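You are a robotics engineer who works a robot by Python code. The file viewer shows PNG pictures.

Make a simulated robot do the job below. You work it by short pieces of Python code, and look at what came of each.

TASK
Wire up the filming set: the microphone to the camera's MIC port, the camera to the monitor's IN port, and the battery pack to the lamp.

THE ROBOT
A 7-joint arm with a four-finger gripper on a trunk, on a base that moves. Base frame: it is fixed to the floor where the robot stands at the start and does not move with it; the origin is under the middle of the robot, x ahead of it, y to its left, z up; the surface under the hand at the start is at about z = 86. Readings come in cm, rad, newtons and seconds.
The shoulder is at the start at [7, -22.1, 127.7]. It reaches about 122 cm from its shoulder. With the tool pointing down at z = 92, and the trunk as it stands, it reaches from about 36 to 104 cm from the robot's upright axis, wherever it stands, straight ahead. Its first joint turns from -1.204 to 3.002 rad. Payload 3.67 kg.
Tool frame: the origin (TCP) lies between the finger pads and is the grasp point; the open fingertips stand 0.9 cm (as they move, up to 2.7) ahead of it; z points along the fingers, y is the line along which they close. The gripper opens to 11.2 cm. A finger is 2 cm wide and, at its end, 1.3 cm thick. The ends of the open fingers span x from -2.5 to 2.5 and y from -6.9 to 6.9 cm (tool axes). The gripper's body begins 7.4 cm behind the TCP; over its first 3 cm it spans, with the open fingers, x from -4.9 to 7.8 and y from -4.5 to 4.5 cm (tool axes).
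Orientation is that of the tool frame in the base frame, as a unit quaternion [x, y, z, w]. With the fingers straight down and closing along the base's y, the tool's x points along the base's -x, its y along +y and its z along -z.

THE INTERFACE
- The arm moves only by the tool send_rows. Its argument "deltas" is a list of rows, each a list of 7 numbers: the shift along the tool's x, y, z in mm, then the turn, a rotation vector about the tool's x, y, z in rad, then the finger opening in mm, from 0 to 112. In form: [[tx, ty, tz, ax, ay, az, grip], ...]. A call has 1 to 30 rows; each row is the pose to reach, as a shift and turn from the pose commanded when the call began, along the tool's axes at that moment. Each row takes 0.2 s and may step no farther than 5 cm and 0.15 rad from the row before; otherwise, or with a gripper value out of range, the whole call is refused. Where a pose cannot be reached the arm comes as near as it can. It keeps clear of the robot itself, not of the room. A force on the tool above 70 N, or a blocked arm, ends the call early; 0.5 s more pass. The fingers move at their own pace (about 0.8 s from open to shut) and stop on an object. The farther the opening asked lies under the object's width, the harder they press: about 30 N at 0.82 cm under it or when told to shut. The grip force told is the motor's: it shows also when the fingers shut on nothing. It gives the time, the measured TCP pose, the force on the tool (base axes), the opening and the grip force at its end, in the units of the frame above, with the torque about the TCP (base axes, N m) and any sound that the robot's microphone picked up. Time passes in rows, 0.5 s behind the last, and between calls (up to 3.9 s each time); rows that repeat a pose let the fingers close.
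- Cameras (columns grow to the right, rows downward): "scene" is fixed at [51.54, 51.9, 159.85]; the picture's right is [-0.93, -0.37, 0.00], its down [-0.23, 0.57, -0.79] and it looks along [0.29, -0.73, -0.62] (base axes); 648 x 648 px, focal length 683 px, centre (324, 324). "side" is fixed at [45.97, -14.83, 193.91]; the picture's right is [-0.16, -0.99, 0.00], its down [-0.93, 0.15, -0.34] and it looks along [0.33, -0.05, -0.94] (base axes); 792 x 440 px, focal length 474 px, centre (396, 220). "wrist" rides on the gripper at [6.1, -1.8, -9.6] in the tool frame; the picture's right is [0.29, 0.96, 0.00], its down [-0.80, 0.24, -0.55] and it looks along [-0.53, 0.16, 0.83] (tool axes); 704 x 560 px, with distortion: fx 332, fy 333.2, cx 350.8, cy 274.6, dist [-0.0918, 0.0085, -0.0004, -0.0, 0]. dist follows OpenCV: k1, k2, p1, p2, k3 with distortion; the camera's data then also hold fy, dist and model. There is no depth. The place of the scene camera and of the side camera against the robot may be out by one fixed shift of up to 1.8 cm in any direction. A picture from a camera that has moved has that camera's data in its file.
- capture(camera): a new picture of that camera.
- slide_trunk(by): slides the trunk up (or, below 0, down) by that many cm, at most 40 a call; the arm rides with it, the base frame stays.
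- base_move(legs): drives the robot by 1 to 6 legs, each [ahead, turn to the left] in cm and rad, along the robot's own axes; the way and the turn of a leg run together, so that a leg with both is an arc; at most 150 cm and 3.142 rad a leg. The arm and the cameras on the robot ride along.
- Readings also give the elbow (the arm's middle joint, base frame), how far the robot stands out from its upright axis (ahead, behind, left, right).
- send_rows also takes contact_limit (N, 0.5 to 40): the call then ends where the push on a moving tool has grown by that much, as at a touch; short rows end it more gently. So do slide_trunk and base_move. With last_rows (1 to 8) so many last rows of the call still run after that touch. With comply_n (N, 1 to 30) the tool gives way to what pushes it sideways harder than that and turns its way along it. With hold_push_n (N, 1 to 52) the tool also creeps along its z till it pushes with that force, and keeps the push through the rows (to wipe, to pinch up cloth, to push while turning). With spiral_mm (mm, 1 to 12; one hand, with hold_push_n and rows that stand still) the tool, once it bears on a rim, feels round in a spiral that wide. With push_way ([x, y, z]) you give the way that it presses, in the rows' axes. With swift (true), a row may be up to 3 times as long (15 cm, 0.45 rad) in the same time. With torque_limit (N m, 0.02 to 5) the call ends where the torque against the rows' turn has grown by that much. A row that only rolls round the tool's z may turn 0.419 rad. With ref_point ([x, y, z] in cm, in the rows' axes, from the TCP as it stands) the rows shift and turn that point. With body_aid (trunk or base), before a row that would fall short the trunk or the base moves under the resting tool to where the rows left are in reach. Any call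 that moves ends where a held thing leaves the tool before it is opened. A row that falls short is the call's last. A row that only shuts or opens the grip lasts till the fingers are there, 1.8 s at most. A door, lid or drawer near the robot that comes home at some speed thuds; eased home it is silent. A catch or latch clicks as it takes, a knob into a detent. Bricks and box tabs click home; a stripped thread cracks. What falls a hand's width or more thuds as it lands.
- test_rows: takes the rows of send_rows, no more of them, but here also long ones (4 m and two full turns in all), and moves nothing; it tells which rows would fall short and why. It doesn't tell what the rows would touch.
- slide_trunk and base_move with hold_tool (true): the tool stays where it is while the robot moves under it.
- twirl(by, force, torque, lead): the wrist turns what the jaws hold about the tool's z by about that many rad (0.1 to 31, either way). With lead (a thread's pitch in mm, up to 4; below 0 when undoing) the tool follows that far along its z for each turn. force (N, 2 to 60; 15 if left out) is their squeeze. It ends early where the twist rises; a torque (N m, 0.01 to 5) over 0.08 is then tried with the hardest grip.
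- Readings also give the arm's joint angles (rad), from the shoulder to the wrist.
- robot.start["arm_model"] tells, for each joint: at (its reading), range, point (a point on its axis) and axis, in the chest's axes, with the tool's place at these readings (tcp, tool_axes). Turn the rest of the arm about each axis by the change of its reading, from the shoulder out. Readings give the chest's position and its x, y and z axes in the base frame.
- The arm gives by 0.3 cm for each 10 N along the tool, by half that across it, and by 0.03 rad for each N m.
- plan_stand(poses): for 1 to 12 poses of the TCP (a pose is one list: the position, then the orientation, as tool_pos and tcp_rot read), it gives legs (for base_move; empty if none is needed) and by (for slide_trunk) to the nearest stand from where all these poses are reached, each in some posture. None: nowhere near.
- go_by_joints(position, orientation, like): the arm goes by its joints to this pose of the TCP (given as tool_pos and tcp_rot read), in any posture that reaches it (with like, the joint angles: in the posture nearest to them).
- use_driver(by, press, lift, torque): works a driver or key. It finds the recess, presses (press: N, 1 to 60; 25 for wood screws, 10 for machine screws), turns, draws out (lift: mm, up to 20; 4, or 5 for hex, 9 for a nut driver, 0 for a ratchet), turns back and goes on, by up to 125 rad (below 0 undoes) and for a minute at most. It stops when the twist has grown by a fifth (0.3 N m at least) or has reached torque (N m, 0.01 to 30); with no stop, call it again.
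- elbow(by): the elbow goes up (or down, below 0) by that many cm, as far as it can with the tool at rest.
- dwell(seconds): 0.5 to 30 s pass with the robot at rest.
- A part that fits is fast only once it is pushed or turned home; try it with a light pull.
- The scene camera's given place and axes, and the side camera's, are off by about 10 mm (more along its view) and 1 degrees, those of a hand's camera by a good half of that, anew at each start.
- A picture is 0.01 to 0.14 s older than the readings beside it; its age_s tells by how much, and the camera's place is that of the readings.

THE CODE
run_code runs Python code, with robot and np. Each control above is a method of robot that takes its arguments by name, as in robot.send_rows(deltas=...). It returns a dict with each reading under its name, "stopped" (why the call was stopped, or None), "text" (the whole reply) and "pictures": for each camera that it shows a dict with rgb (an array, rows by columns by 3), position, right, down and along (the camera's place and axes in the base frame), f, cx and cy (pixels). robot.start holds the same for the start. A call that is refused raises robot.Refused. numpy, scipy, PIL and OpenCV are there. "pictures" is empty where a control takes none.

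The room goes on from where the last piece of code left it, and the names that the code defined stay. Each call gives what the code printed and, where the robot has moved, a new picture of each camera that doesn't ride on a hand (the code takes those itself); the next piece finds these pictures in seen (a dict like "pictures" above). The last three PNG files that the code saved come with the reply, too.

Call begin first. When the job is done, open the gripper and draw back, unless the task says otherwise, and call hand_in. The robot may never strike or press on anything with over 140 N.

Request:
begin()

```text
The code runs in /workdir/runs/start0.
time_s: 0.0
tool_pos: [57.18, -40.19, 123.04]
tcp_rot: [0.0, 1.0, 0.0, 0.0]
wrist_force: [0.0, 0.7, 0.9]
torque: [0.05, -0.03, -0.01]
width: 11.18
grip_force: 0.0
joint angles: [2.827, -0.072, -0.447, 2.103, 0.276, -0.801, -0.604]
elbow: [26.24, -20.01, 176.05]
trunk travel left (down, up): [-72.5, 11.5]
robot x, y, heading: [0.03, -0.26, -0.0]
stands out: [64.2, 28.0, 30.0, 48.0]
chest position: [-0.01, -0.09, 127.75]
chest axes: [[1.0, 0.0, -0.0001], [0.0, 1.0, 0.0003], [0.0001, -0.0003, 1.0]]
at 0 s; pictures: scene, side
```

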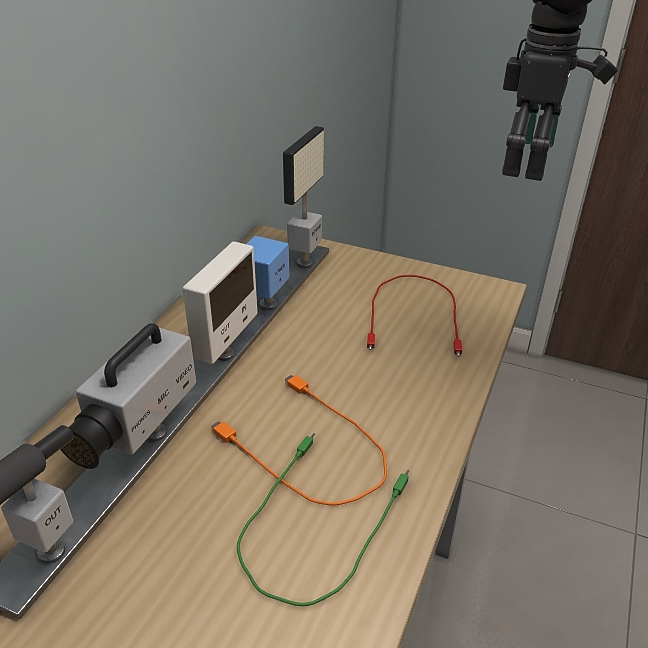

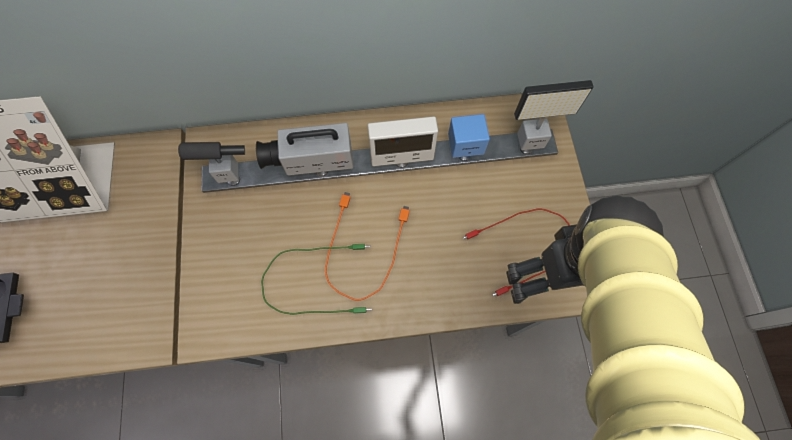

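```python
import numpy as np, cv2
from PIL import Image
print(robot.start.keys())
for k,v in robot.start.items():
    if k not in('pictures','text'): print(k,v)
for c,p in robot.start['pictures'].items():
    print(c,{k:v for k,v in p.items() if k!='rgb'})
def save(name,rgb,box=None,s=1):
    im=Image.fromarray(rgb)
    if box: im=im.crop(box)
    if s!=1: im=im.resize((int(im.width*s),int(im.height*s)),Image.LANCZOS)
    im.save(name)
P0=robot.start['pictures']
save('a.png',P0['scene']['rgb'],(0,100,360,620),2.5)
save('b.png',P0['side']['rgb'],(170,60,620,340),3)
w=robot.capture(camera='wrist')
print(w.keys()); print({k:v for k,v in w['pictures']['wrist'].items() if k!='rgb'})
save('c.png',w['pictures']['wrist']['rgb'])
```

```text
dict_keys(['stopped', 'text', 'time_s', 'tool_pos', 'tcp_rot', 'wrist_force', 'torque', 'width', 'grip_force', 'joint angles', 'elbow', 'trunk travel left (down, up)', 'robot x, y, heading', 'stands out', 'chest position', 'chest axes', 'pictures', 'arm_model'])
stopped None
time_s 0.0
tool_pos [57.18, -40.19, 123.04]
tcp_rot [0.0, 1.0, 0.0, 0.0]
wrist_force [0.0, 0.7, 0.9]
torque [0.05, -0.03, -0.01]
width 11.18
grip_force 0.0
joint angles [2.827, -0.072, -0.447, 2.103, 0.276, -0.801, -0.604]
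elbow [26.24, -20.01, 176.05]
trunk travel left (down, up) [-72.5, 11.5]
robot x, y, heading [0.03, -0.26, -0.0]
stands out [64.2, 28.0, 30.0, 48.0]
chest position [-0.01, -0.09, 127.75]
chest axes [[1.0, 0.0, -0.0001], [0.0, 1.0, 0.0003], [0.0001, -0.0003, 1.0]]
arm_model {'at': [2.82674, -0.07138, -0.44715, 2.10242, 0.27524, -0.80058, -0.60458], 'range': [[-1.15192, 2.96706], [-0.40143, 2.56563], [-2.56563, 2.56563], [0.03491, 2.51327], [-2.86234, 2.86234], [-2.00713, 2.00713], [-3.00197, 3.00197]], 'point': [[6.98, -13.57, 0.01], [6.98, -22.11, 0.02], [11.8, -20.99, 14.81], [26.21, -19.96, 48.42], [37.86, -26.8, 40.26], [57.15, -40.12, 17.54], [57.15, -40.13, 12.04]], 'axis': [[0.0, -1.0, 0.0003], [0.9509, -0.0001, -0.3095], [0.3087, 0.0716, 0.9485], [0.3913, 0.8993, -0.1952], [0.5908, -0.4081, -0.696], [-0.5682, -0.8229, 0.0001], [0.0003, -0.0003, -1.0]], 'slides': [False, False, False, False, False, False, False], 'tcp': [57.15, -40.13, -4.61], 'tool_axes': [[-1.0, -0.0002, -0.0003], [-0.0002, 1.0, -0.0003], [0.0003, -0.0003, -1.0]]}
scene {'position': array([ 51.54,  51.9 , 159.85]), 'right': array([-0.9282, -0.3722,  0.    ]), 'down': array([-0.2301,  0.5739, -0.7859]), 'along': array([ 0.2925, -0.7294, -0.6183]), 'f': 683.0, 'cx': 324.0, 'cy': 324.0, 'age_s': 0.053}
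wrist {'position': array([ 51.15, -42.11, 132.66]), 'right': array([-0.2883,  0.9576,  0.0012]), 'down': array([0.797 , 0.2393, 0.5545]), 'along': array([ 0.5306,  0.1608, -0.8321]), 'f': 332.0, 'cx': 350.8, 'cy': 274.6, 'fy': 333.2, 'dist': array([-0.0918,  0.0085, -0.0004, -0.    ,  0.    ]), 'model': 'radial', 'age_s': 0.035}
side {'position': array([ 45.97, -14.83, 193.91]), 'right': array([-0.1602, -0.9871,  0.    ]), 'down': array([-0.9286,  0.1507, -0.3392]), 'along': array([ 0.3348, -0.0543, -0.9407]), 'f': 473.6, 'cx': 396.0, 'cy': 220.0, 'age_s': 0.047}
dict_keys(['stopped', 'text', 'taken', 'pictures'])
{'position': array([ 51.15, -42.11, 132.66]), 'right': array([-0.2883,  0.9576,  0.0012]), 'down': array([0.797 , 0.2393, 0.5545]), 'along': array([ 0.5306,  0.1608, -0.8321]), 'f': 332.0, 'cx': 350.8, 'cy': 274.6, 'fy': 333.2, 'dist': array([-0.0918,  0.0085, -0.0004, -0.    ,  0.    ]), 'model': 'radial', 'age_s': 0.035}
at 0 s; pictures: a.png, b.png, c.png
```

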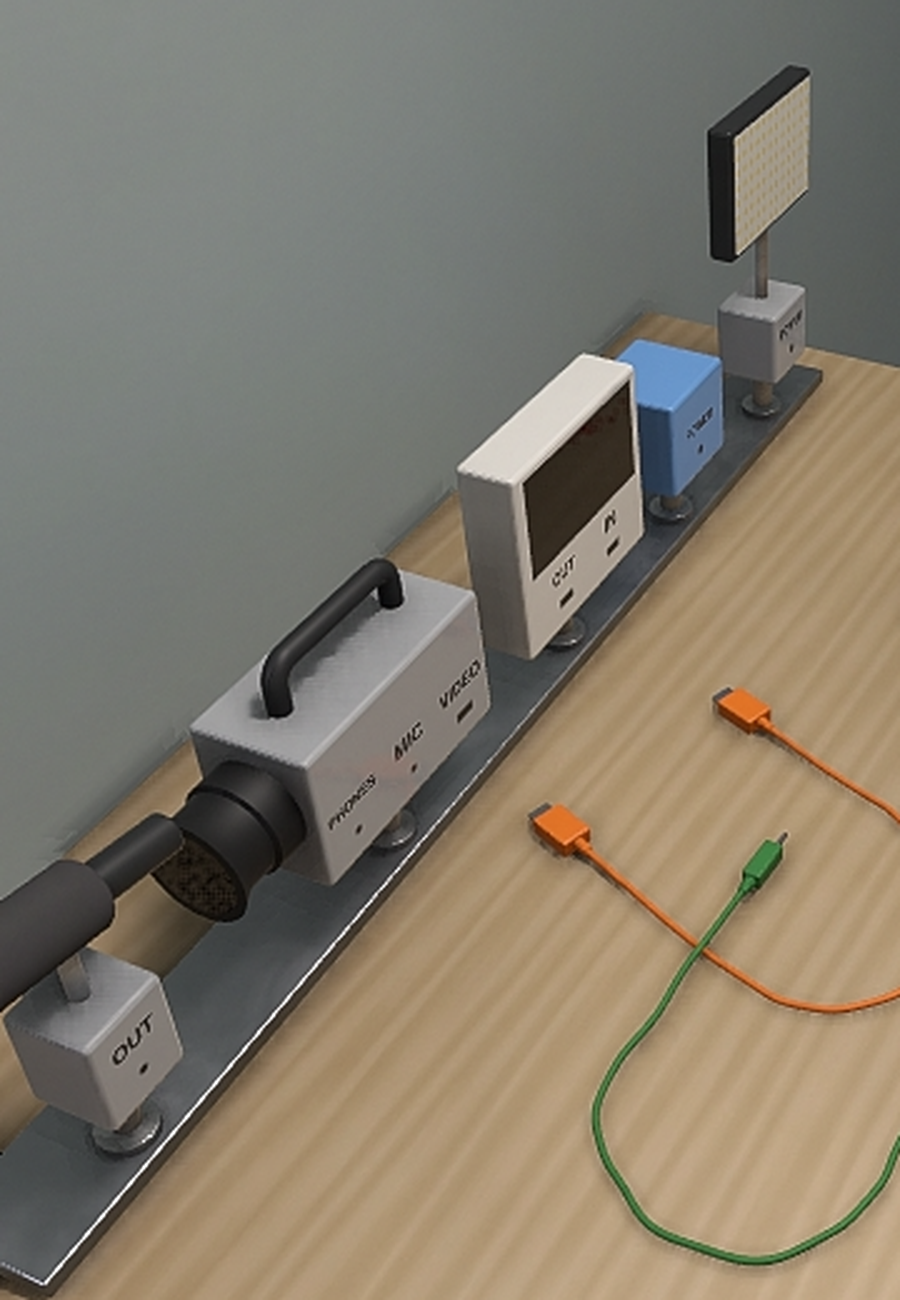

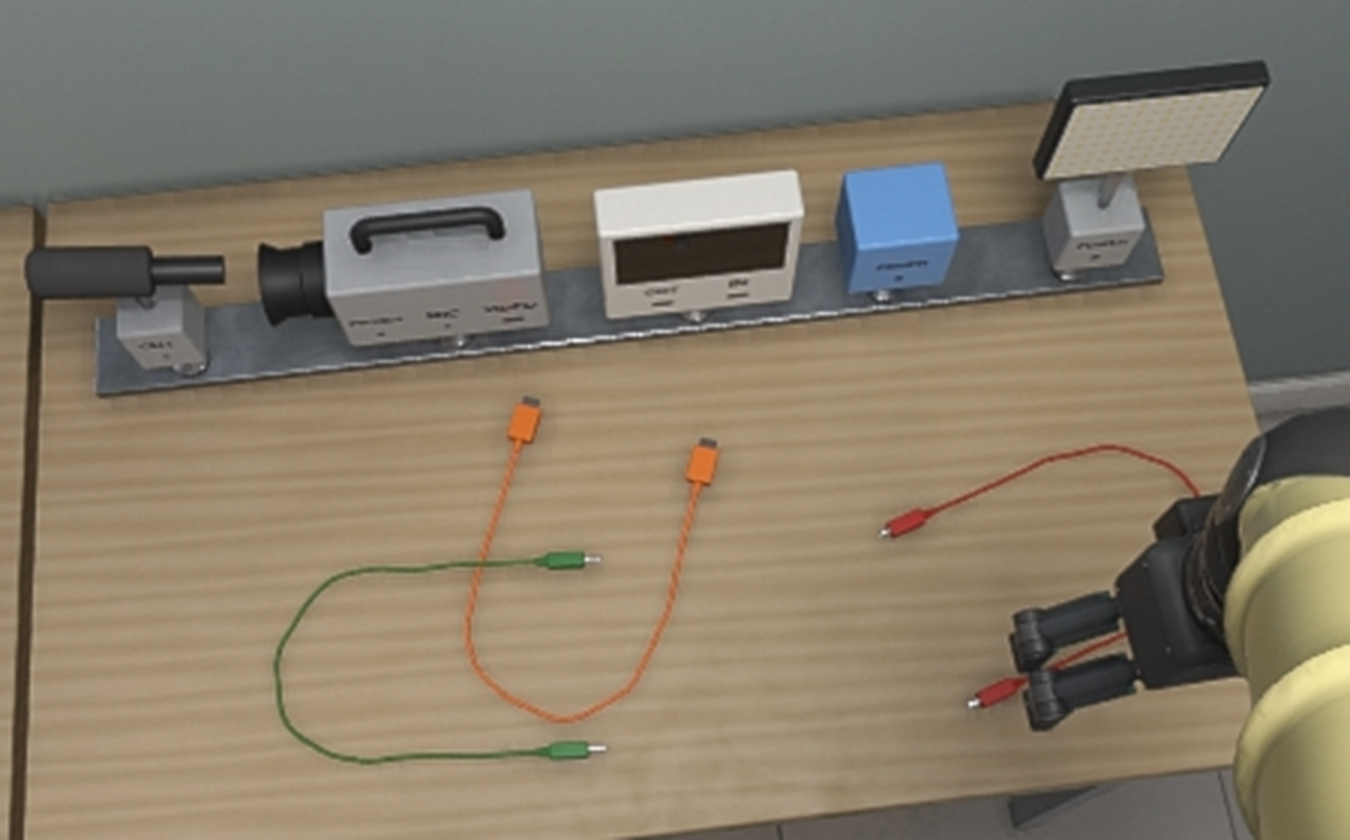

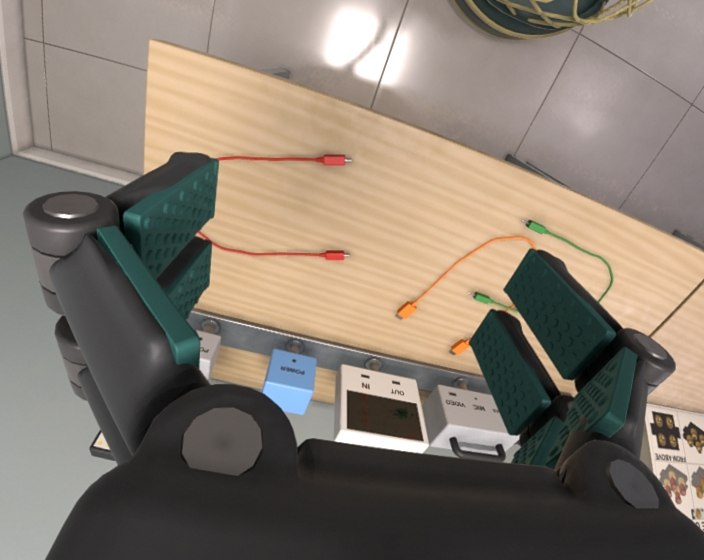

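```python
from scipy.spatial.transform import Rotation as Rot
from scipy.optimize import least_squares
np.set_printoptions(precision=3,suppress=True,linewidth=150)
def camK(p):
    return np.array([[p['f'],0,p['cx']],[0,p.get('fy',p['f']),p['cy']],[0,0,1.]]), np.array(p.get('dist',np.zeros(5)),float)
def camR(p): return np.array([p['right'],p['down'],p['along']]).T
def ray(p,uv):
    K,D=camK(p)
    n=cv2.undistortPointsIter(np.array([[uv]],float),K,D,None,None,(3,100,1e-9))[0,0]
    d=camR(p)@np.array([n[0],n[1],1]); return np.array(p['position'],float),d/np.linalg.norm(d)
def onz(p,uv,z):
    o,d=ray(p,uv); return o+d*(z-o[2])/d[2]
def onplane(p,uv,p0,n):
    o,d=ray(p,uv); return o+d*((np.array(p0)-o)@n)/(d@n)
def proj(p,X):
    K,D=camK(p); X=np.atleast_2d(X)
    Xc=(X-p['position'])@camR(p)
    return cv2.projectPoints(Xc.astype(float),np.zeros(3),np.zeros(3),K,D)[0][:,0].squeeze()
def tri(obs):
    A=np.zeros((3,3));b=np.zeros(3);rs=[]
    for p,uv in obs:
        o,d=ray(p,uv);M=np.eye(3)-np.outer(d,d);A+=M;b+=M@o;rs.append((o,M))
    X=np.linalg.solve(A,b)
    return X,np.array([np.linalg.norm(M@(X-o)) for o,M in rs])
S=P0['scene'];D_=P0['side'];W0=w['pictures']['wrist']
sa=lambda u,v:(u/2.5,100+v/2.5); sb=lambda u,v:(170+u/3,60+v/3)
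pts={'micOUT':((144,1069),(165,356)),'PHONES':((359,829),(381,333)),'MIC':((414,768),(448,326)),'VIDEO':((465,712),(513,319)),'monOUT':((566,598),(663,302)),'monIN':((613,547),(738,295)),'batt':((701,448),(899,278)),'lamp':((792,348),(1096,257)),
'or1':((560,828),(524,422)),'or2':((744,708),(703,464)),'gr1':((763,862),(566,560))}
for k,(a,b) in pts.items():
    print(k,*tri([(S,sa(*a)),(D_,sb(*b))]))
for k,b in {'gr2':(570,750),'red1':(906,523),'red2':(997,693)}.items(): print(k,onz(D_,sb(*b),86.5))
for k,b in {'red2':(334,160),'red1':(335,256),'or2':(407,311),'or1':(460,347),'gr1':(482,298),'gr2':(537,227)}.items(): print(k,onz(W0,b,86.5))
```

```text
micOUT [99.763 18.051 90.025] [0.197 0.197]
PHONES [99.132  0.811 89.78 ] [0.21 0.21]
MIC [99.014 -4.577 89.547] [0.203 0.203]
VIDEO [98.825 -9.86  89.434] [0.226 0.226]
monOUT [ 98.661 -22.191  88.913] [0.219 0.219]
monIN [ 98.403 -28.41   88.732] [0.212 0.212]
batt [ 98.037 -41.953  88.345] [0.183 0.183]
lamp [ 97.78  -59.027  87.409] [0.183 0.183]
or1 [92.734 -9.252 82.342] [0.176 0.176]
or2 [ 86.706 -23.605  81.985] [0.164 0.164]
gr1 [ 80.015 -11.133  82.603] [0.174 0.174]
gr2 [64.191 -9.554 86.5  ]
red1 [ 77.707 -38.339  86.5  ]
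red2 [ 63.261 -42.272  86.5  ]
red2 [ 63.231 -40.822  86.5  ]
red1 [ 77.88  -36.663  86.5  ]
or2 [ 85.214 -21.171  86.5  ]
or1 [90.854 -7.412 86.5  ]
gr1 [78.647 -9.351 86.5  ]
gr2 [63.595 -7.729 86.5  ]
at 0 s; pictures: none, as the robot has not moved
```

```python
import pickle,time
ST={'r':robot.start,'grip':112.0}
def upd(r):
    if 'tool_pos' in r: ST['r']=r
    return r
def cur():
    r=ST['r']; return np.array(r['tool_pos'],float),Rot.from_quat(r['tcp_rot'])
def brief(r):
    print('t',r['time_s'],'pos',r['tool_pos'],'rot',r['tcp_rot'],'F',r['wrist_force'],'T',r['torque'],'w',r['width'],'gf',r['grip_force'],'stopped',r['stopped'])
R0=Rot.from_quat([0,1,0,0])
def ori(yaw=0,tilt=0,roll=0):
    # yaw: heading of tool -x ; tilt: fingers lean forward ; roll about heading axis (deg)
    return Rot.from_euler('z',yaw,degrees=True)*Rot.from_euler('x',roll,degrees=True)*Rot.from_euler('y',-tilt,degrees=True)*R0
def rows_to(p,R,grip,step=2.5,astep=0.1,p0=None,Rs=None,hold=0,ease=True):
    if p0 is None: p0,Rs=cur()
    d=Rs.inv().apply(np.array(p)-p0); rv=(Rs.inv()*R).as_rotvec()
    n=max(1,int(np.ceil(max(np.linalg.norm(d)/step,np.linalg.norm(rv)/astep))))
    ss=np.arange(1,n+1)/n
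    rows=[[*(d*10*s),*(rv*s),grip] for s in ss]
    return [list(map(float,x)) for x in rows+[rows[-1]]*hold]
def move(p=None,R=None,grip=None,step=2.5,astep=0.1,hold=0,quiet=False,**kw):
    if grip is not None: ST['grip']=float(grip)
    if p is None: p=cur()[0]
    if R is None: R=cur()[1]
    while True:
        rows=rows_to(p,R,ST['grip'],step,astep,hold=hold)
        r=upd(robot.send_rows(deltas=rows[:30],**kw))
        if len(rows)<=30 or r['stopped']: break
    if not quiet or r['stopped']: brief(r)
    return r
def test(p,R):
    r=robot.test_rows(deltas=rows_to(p,R,ST['grip'],step=10,astep=0.4)); return r['text']
V={}
def snap(name,s=1.5,fn=None):
    p=dict(robot.capture(camera='wrist')['pictures']['wrist']); p['tp'],p['tR']=cur(); V[name]=p
    if s: save(fn or name+'.png',p['rgb'],None,s)
    return p
for p in [(94,18,93),(94,-59,93),(94,-5,93)]:
    print(p,test(p,ori(0,0)))
r=move((74,-18,110),ori(0,20))
print(r['text'],r['pictures'].keys())
snap('v1',2)
```

```text
(94, 18, 93) every row is in reach
(94, -59, 93) every row is in reach
(94, -5, 93) every row is in reach
t 3.8 pos [73.91, -17.9, 110.02] rot [0.0, 0.985, 0.001, 0.173] F [-0.5, 0.7, 0.0] T [0.01, 0.03, 0.01] w 11.18 gf 0.1 stopped None
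time_s: 3.8
tool_pos: [73.91, -17.9, 110.02]
tcp_rot: [0.0, 0.985, 0.001, 0.173]
wrist_force: [-0.5, 0.7, 0.0]
torque: [0.01, 0.03, 0.01]
width: 11.18
grip_force: 0.1
joint angles: [2.578, -0.166, -0.03, 2.018, 0.56, -0.243, -0.431]
elbow: [37.38, -13.86, 169.08]
joints allow a turn about the tool's z of: [0.524, -4.189]
trunk travel left (down, up): [-72.5, 11.5]
robot x, y, heading: [0.03, -0.26, -0.0]
stands out: [76.6, 28.0, 30.0, 30.0]
chest position: [-0.01, -0.04, 127.68]
chest axes: [[1.0, 0.0001, 0.0], [-0.0001, 1.0, 0.0004], [0.0, -0.0004, 1.0]] dict_keys([])
at 4 s; pictures: scene, side, v1.png
```

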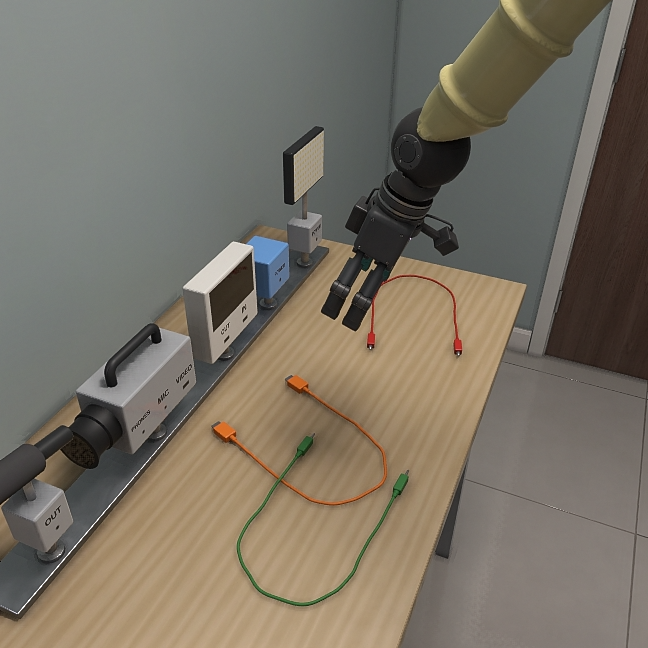

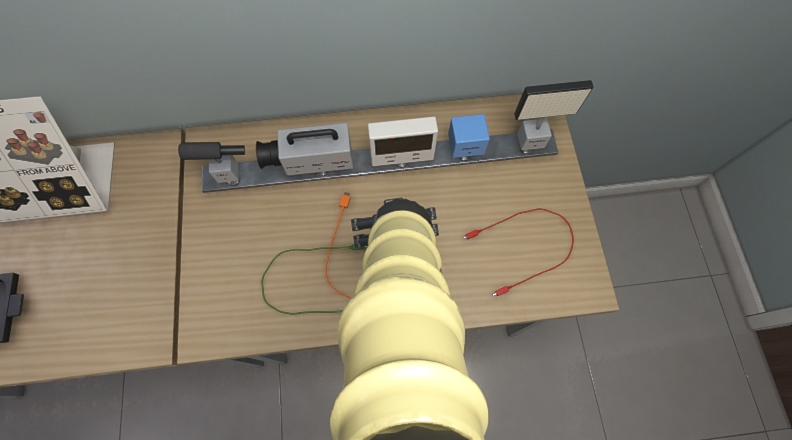

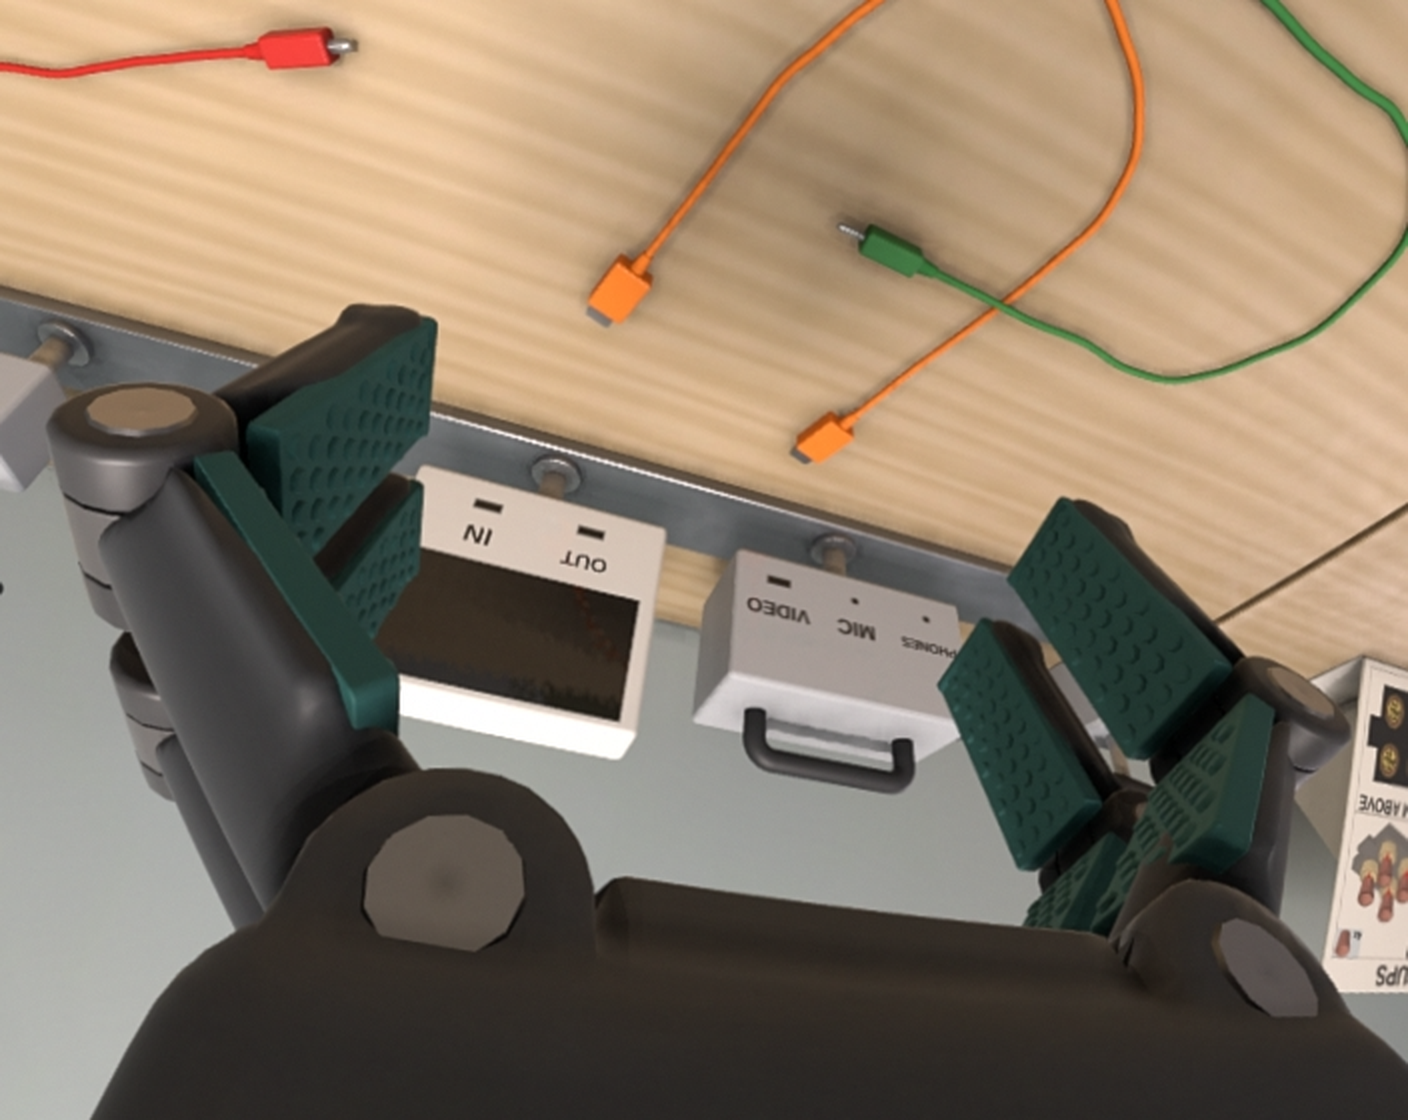

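```python
V['v0']=dict(W0); V['v0']['tp']=np.array(robot.start['tool_pos']); V['v0']['tR']=Rot.from_quat(robot.start['tcp_rot'])
v1=V['v1']
for k,(a,b) in {'monIN':((367.5,376),(488,506)),'monOUT':((396.5,381),(591,533)),'VIDEO':((453.5,392.5),(778,581)),'or2':((407,311),(619,291)),'or1':((460,347),(824,437)),'gr1':((482,298),(891,251)),'red1':((335,256),(296,48))}.items():
    print(k,*tri([(W0,a),(v1,np.array(b)/2)]))
move((80,2,104),ori(0,25)); snap('v2',2)
move((80,-45,104),ori(0,25)); snap('v3',2)
```

```text
monIN [ 95.384 -25.661  94.203] [0.015 0.015]
monOUT [ 96.042 -19.827  93.667] [0.144 0.144]
VIDEO [95.64  -8.499 94.183] [0.095 0.095]
or2 [ 84.845 -21.381  86.954] [0.028 0.028]
or1 [90.491 -7.702 86.862] [0.039 0.039]
gr1 [78.555 -9.485 86.684] [0.016 0.016]
red1 [ 77.591 -36.705  86.912] [0.045 0.045]
t 8.6 pos [80.23, 1.89, 103.95] rot [0.001, 0.976, 0.001, 0.216] F [-0.4, 0.1, -0.6] T [0.01, 0.0, -0.03] w 11.18 gf 0.1 stopped None
t 13.7 pos [79.87, -45.03, 104.19] rot [0.0, 0.976, -0.003, 0.218] F [0.0, 0.6, 0.7] T [0.02, -0.01, 0.0] w 11.18 gf 0.0 stopped None
at 14 s; pictures: scene, side, v2.png, v3.png
```

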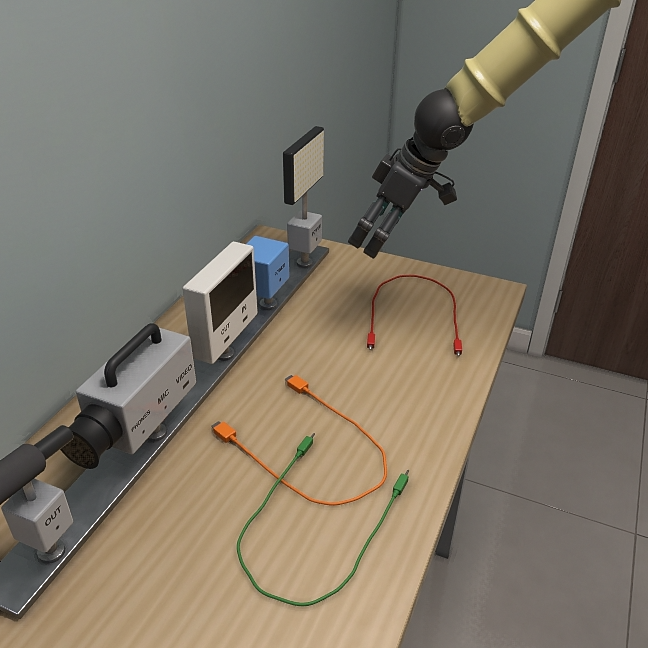

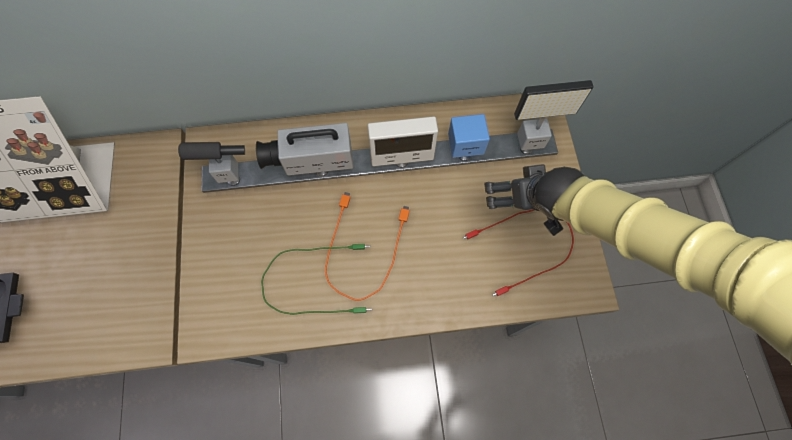

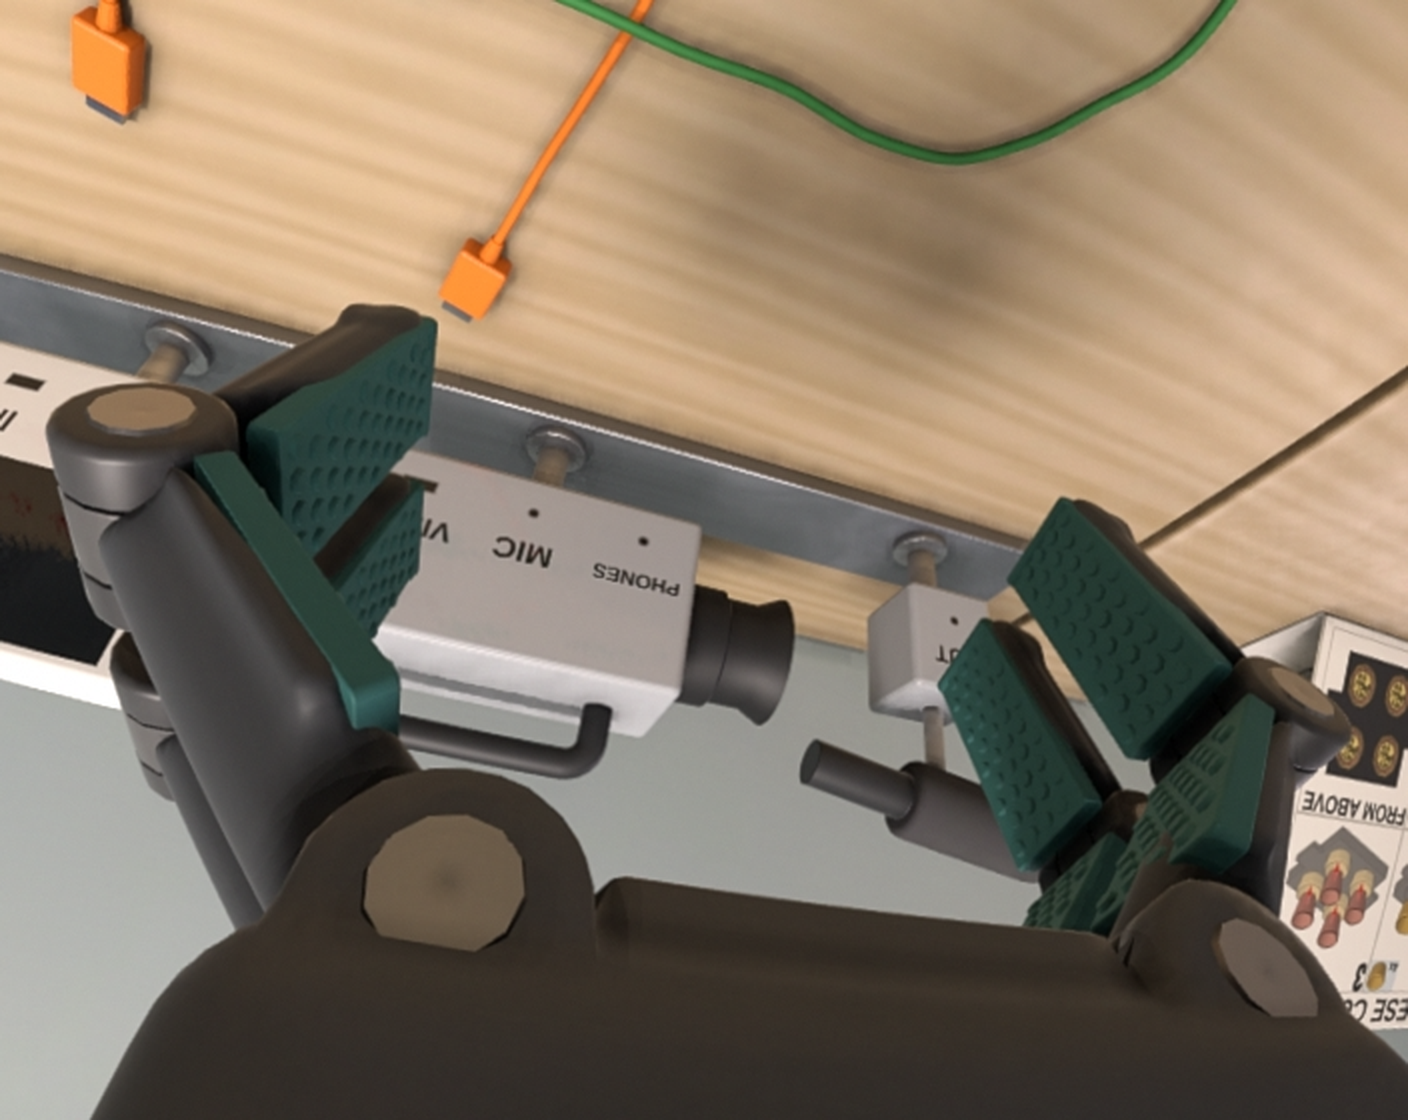

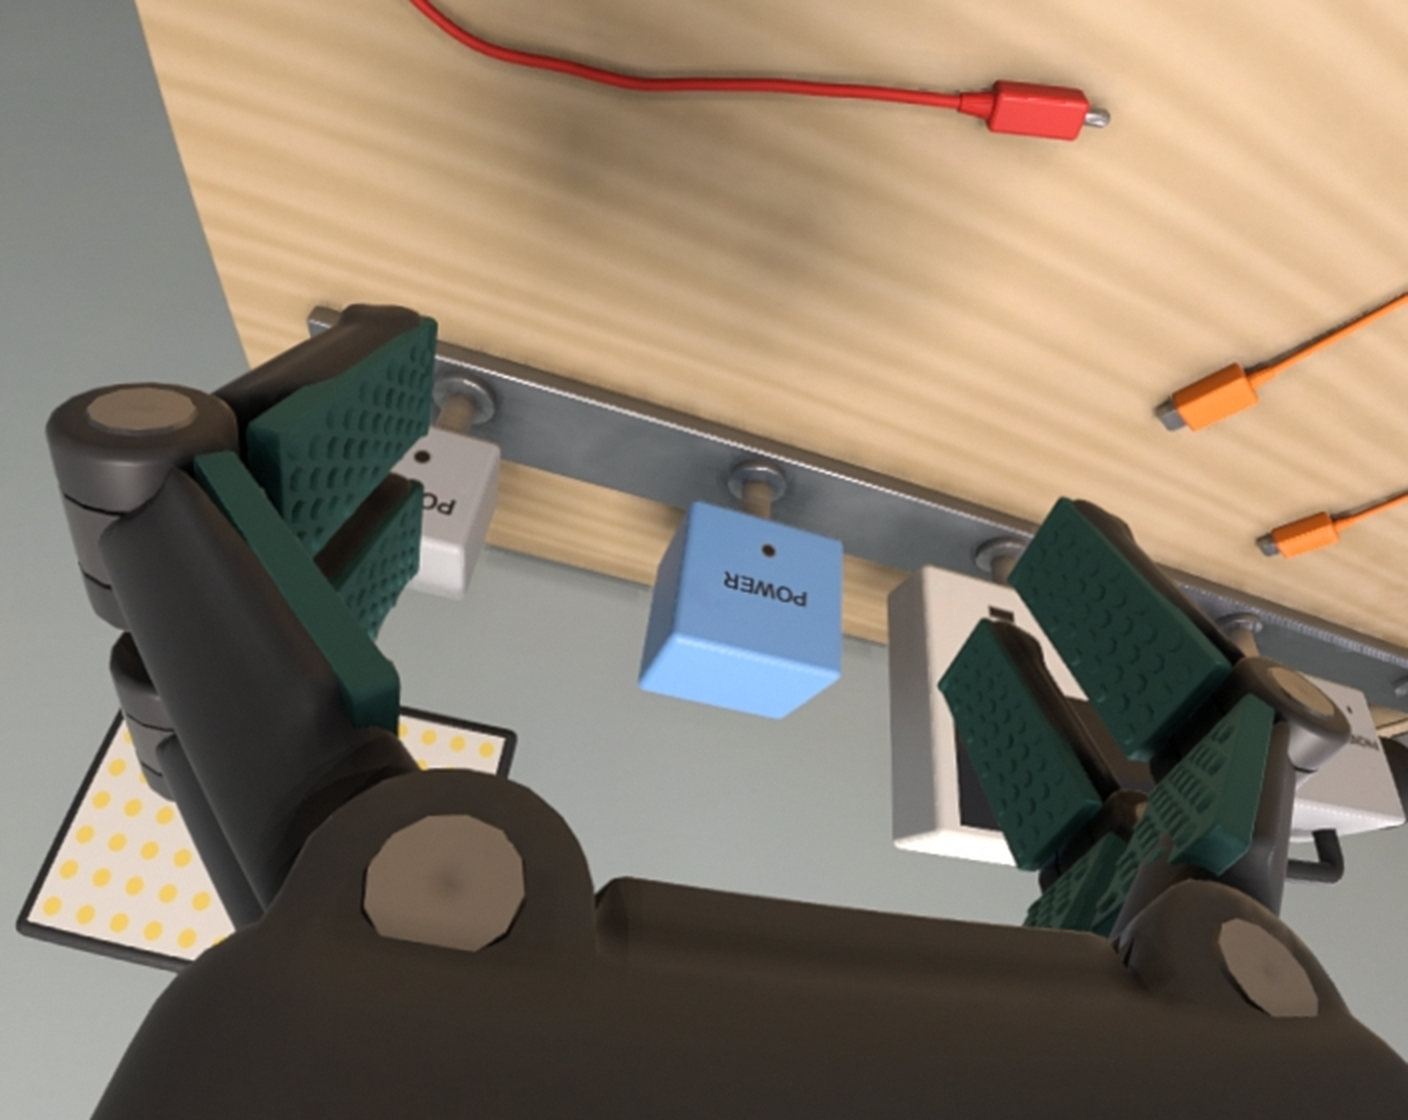

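```python
def montage(names,fn,cols=3,s=0.8):
    ims=[cv2.resize(V[n]['rgb'],None,fx=s,fy=s,interpolation=cv2.INTER_AREA) for n in names]
    for im,n in zip(ims,names): cv2.putText(im,n,(5,20),0,0.7,(255,0,0),2)
    while len(ims)%cols: ims.append(np.zeros_like(ims[0]))
    Image.fromarray(np.vstack([np.hstack(ims[i:i+cols]) for i in range(0,len(ims),cols)])).save(fn)
views=[('l1',(86,-55,96),ori(0,25)),('l2',(84,-51,98),ori(-22,10)),('l3',(84,-58,97),ori(25,25)),('b1',(87,-39,96),ori(0,25)),('b2',(84,-43,98),ori(30,10)),('b3',(84,-36,97),ori(-22,30))]
for n,p,R in views:
    t=test(p,R)
    if 'every row' not in t: print(n,t); continue
    move(p,R,hold=2); snap(n,0)
montage([v[0] for v in views if v[0] in V],'m.png')
```

```text
t 16.4 pos [86.13, -54.73, 96.02] rot [0.0, 0.976, -0.001, 0.216] F [0.1, 0.6, 0.9] T [-0.02, -0.01, 0.01] w 11.18 gf 0.1 stopped None
t 18.9 pos [83.82, -51.25, 98.0] rot [0.19, 0.978, -0.015, 0.085] F [-0.3, 1.0, 0.0] T [-0.01, 0.02, -0.01] w 11.18 gf 0.1 stopped None
t 21.3 pos [84.04, -58.05, 96.86] rot [-0.213, 0.953, 0.048, 0.21] F [-0.9, 0.1, 0.1] T [-0.03, 0.0, 0.02] w 11.18 gf 0.1 stopped None
t 23.9 pos [86.98, -38.89, 96.1] rot [0.0, 0.976, 0.0, 0.217] F [-0.5, 0.5, 0.7] T [0.02, -0.02, 0.02] w 11.18 gf 0.0 stopped None
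t 25.7 pos [84.12, -43.03, 98.04] rot [-0.257, 0.962, 0.023, 0.084] F [-0.5, -0.4, -0.2] T [0.0, 0.01, 0.0] w 11.18 gf 0.0 stopped None
t 28.4 pos [83.91, -36.01, 97.0] rot [0.186, 0.947, -0.05, 0.255] F [-0.6, 0.0, -0.1] T [0.01, -0.02, 0.04] w 11.18 gf 0.2 stopped None
at 28 s; pictures: scene, side, m.png
```

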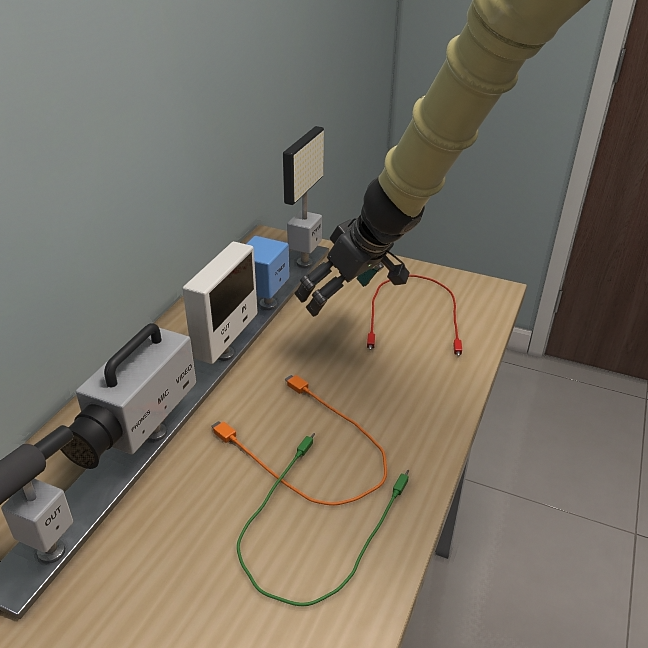

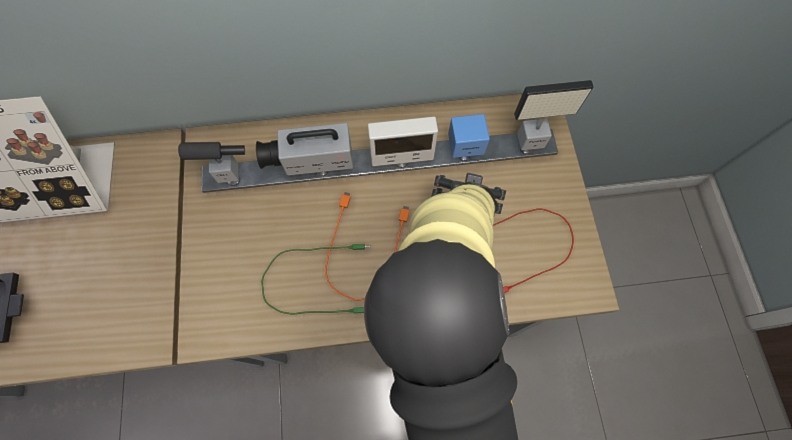

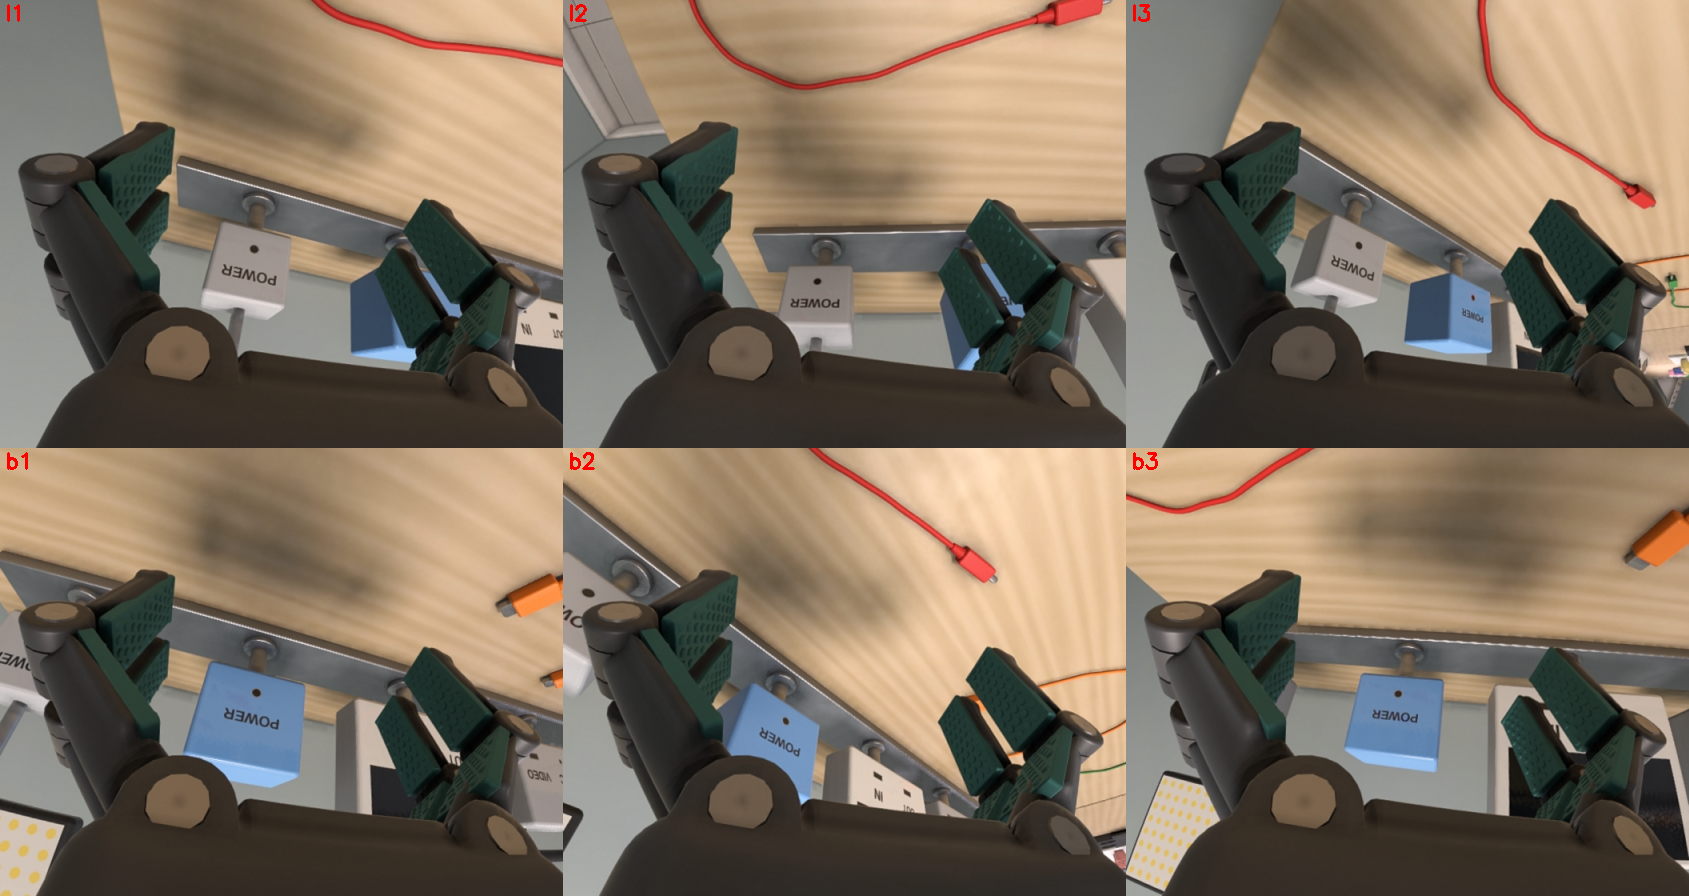

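```python
views=[('m1',(87,-25,96),ori(0,28)),('m2',(84,-27,98),ori(28,12)),('m3',(84,-20,97),ori(-22,30)),('c1',(88,-7,96),ori(0,28)),('c2',(85,-9,98),ori(30,12)),('c3',(85,0,97),ori(-20,30)),('k1',(89,19,96),ori(0,28)),('k2',(86,14,98),ori(35,12)),('k3',(86,21,97),ori(-10,35))]
for n,p,R in views:
    t=test(p,R)
    if 'every row' not in t: print(n,t); continue
    move(p,R,hold=2); snap(n,0)
montage([v[0] for v in views if v[0] in V],'m.png')
print(ST['r']['text'])
```

```text
t 30.2 pos [87.15, -25.17, 96.01] rot [-0.003, 0.97, 0.001, 0.243] F [-0.2, 0.1, -0.1] T [0.03, 0.01, 0.02] w 11.18 gf 0.0 stopped None
t 32.0 pos [83.79, -26.62, 97.92] rot [-0.239, 0.966, 0.025, 0.1] F [-0.4, 0.3, 0.0] T [-0.02, 0.01, 0.0] w 11.18 gf 0.0 stopped None
t 34.7 pos [84.03, -20.2, 97.16] rot [0.184, 0.948, -0.048, 0.254] F [0.0, 0.4, -0.1] T [0.0, -0.01, -0.04] w 11.18 gf 0.0 stopped None
t 36.5 pos [88.04, -6.98, 95.86] rot [-0.001, 0.97, -0.003, 0.242] F [-0.3, -0.7, -0.4] T [-0.03, 0.03, -0.01] w 11.18 gf 0.0 stopped None
t 38.4 pos [85.1, -9.05, 98.08] rot [-0.259, 0.96, 0.029, 0.101] F [-0.9, -0.2, 0.2] T [-0.01, -0.03, 0.02] w 11.18 gf 0.1 stopped None
t 41.1 pos [84.91, 0.11, 97.03] rot [0.169, 0.951, -0.046, 0.256] F [0.3, 0.5, 0.1] T [0.0, -0.01, -0.01] w 11.18 gf 0.0 stopped None
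t 43.5 pos [89.03, 19.04, 96.04] rot [0.001, 0.971, 0.0, 0.24] F [1.1, 0.0, -0.5] T [0.0, 0.02, 0.0] w 11.18 gf 0.0 stopped None
t 45.3 pos [85.99, 13.99, 97.92] rot [-0.302, 0.947, 0.033, 0.102] F [-0.4, -0.5, -0.4] T [-0.03, 0.0, -0.02] w 11.18 gf 0.0 stopped None
t 47.8 pos [86.08, 20.92, 96.86] rot [0.086, 0.95, -0.027, 0.299] F [-1.2, -0.1, -0.7] T [0.0, 0.01, 0.0] w 11.18 gf 0.0 stopped None
time_s: 47.8
tool_pos: [86.08, 20.92, 96.86]
tcp_rot: [0.086, 0.95, -0.027, 0.299]
wrist_force: [-1.2, -0.1, -0.7]
mean force: [-0.19, 0.11, 0.04]
torque: [0.0, 0.01, 0.0]
width: 11.18
grip_force: 0.0
joint angles: [2.042, -0.288, 0.6, 1.388, -1.511, -0.735, 1.855]
elbow: [52.09, -5.46, 147.46]
joints allow a turn about the tool's z of: [1.047, -4.712]
trunk travel left (down, up): [-72.5, 11.5]
robot x, y, heading: [0.03, -0.26, -0.0]
stands out: [89.9, 28.0, 30.0, 30.5]
chest position: [0.08, -0.04, 127.58]
chest axes: [[1.0, 0.0, -0.0002], [0.0, 1.0, 0.0001], [0.0002, -0.0001, 1.0]]
at 48 s; pictures: scene, side, m.png
```

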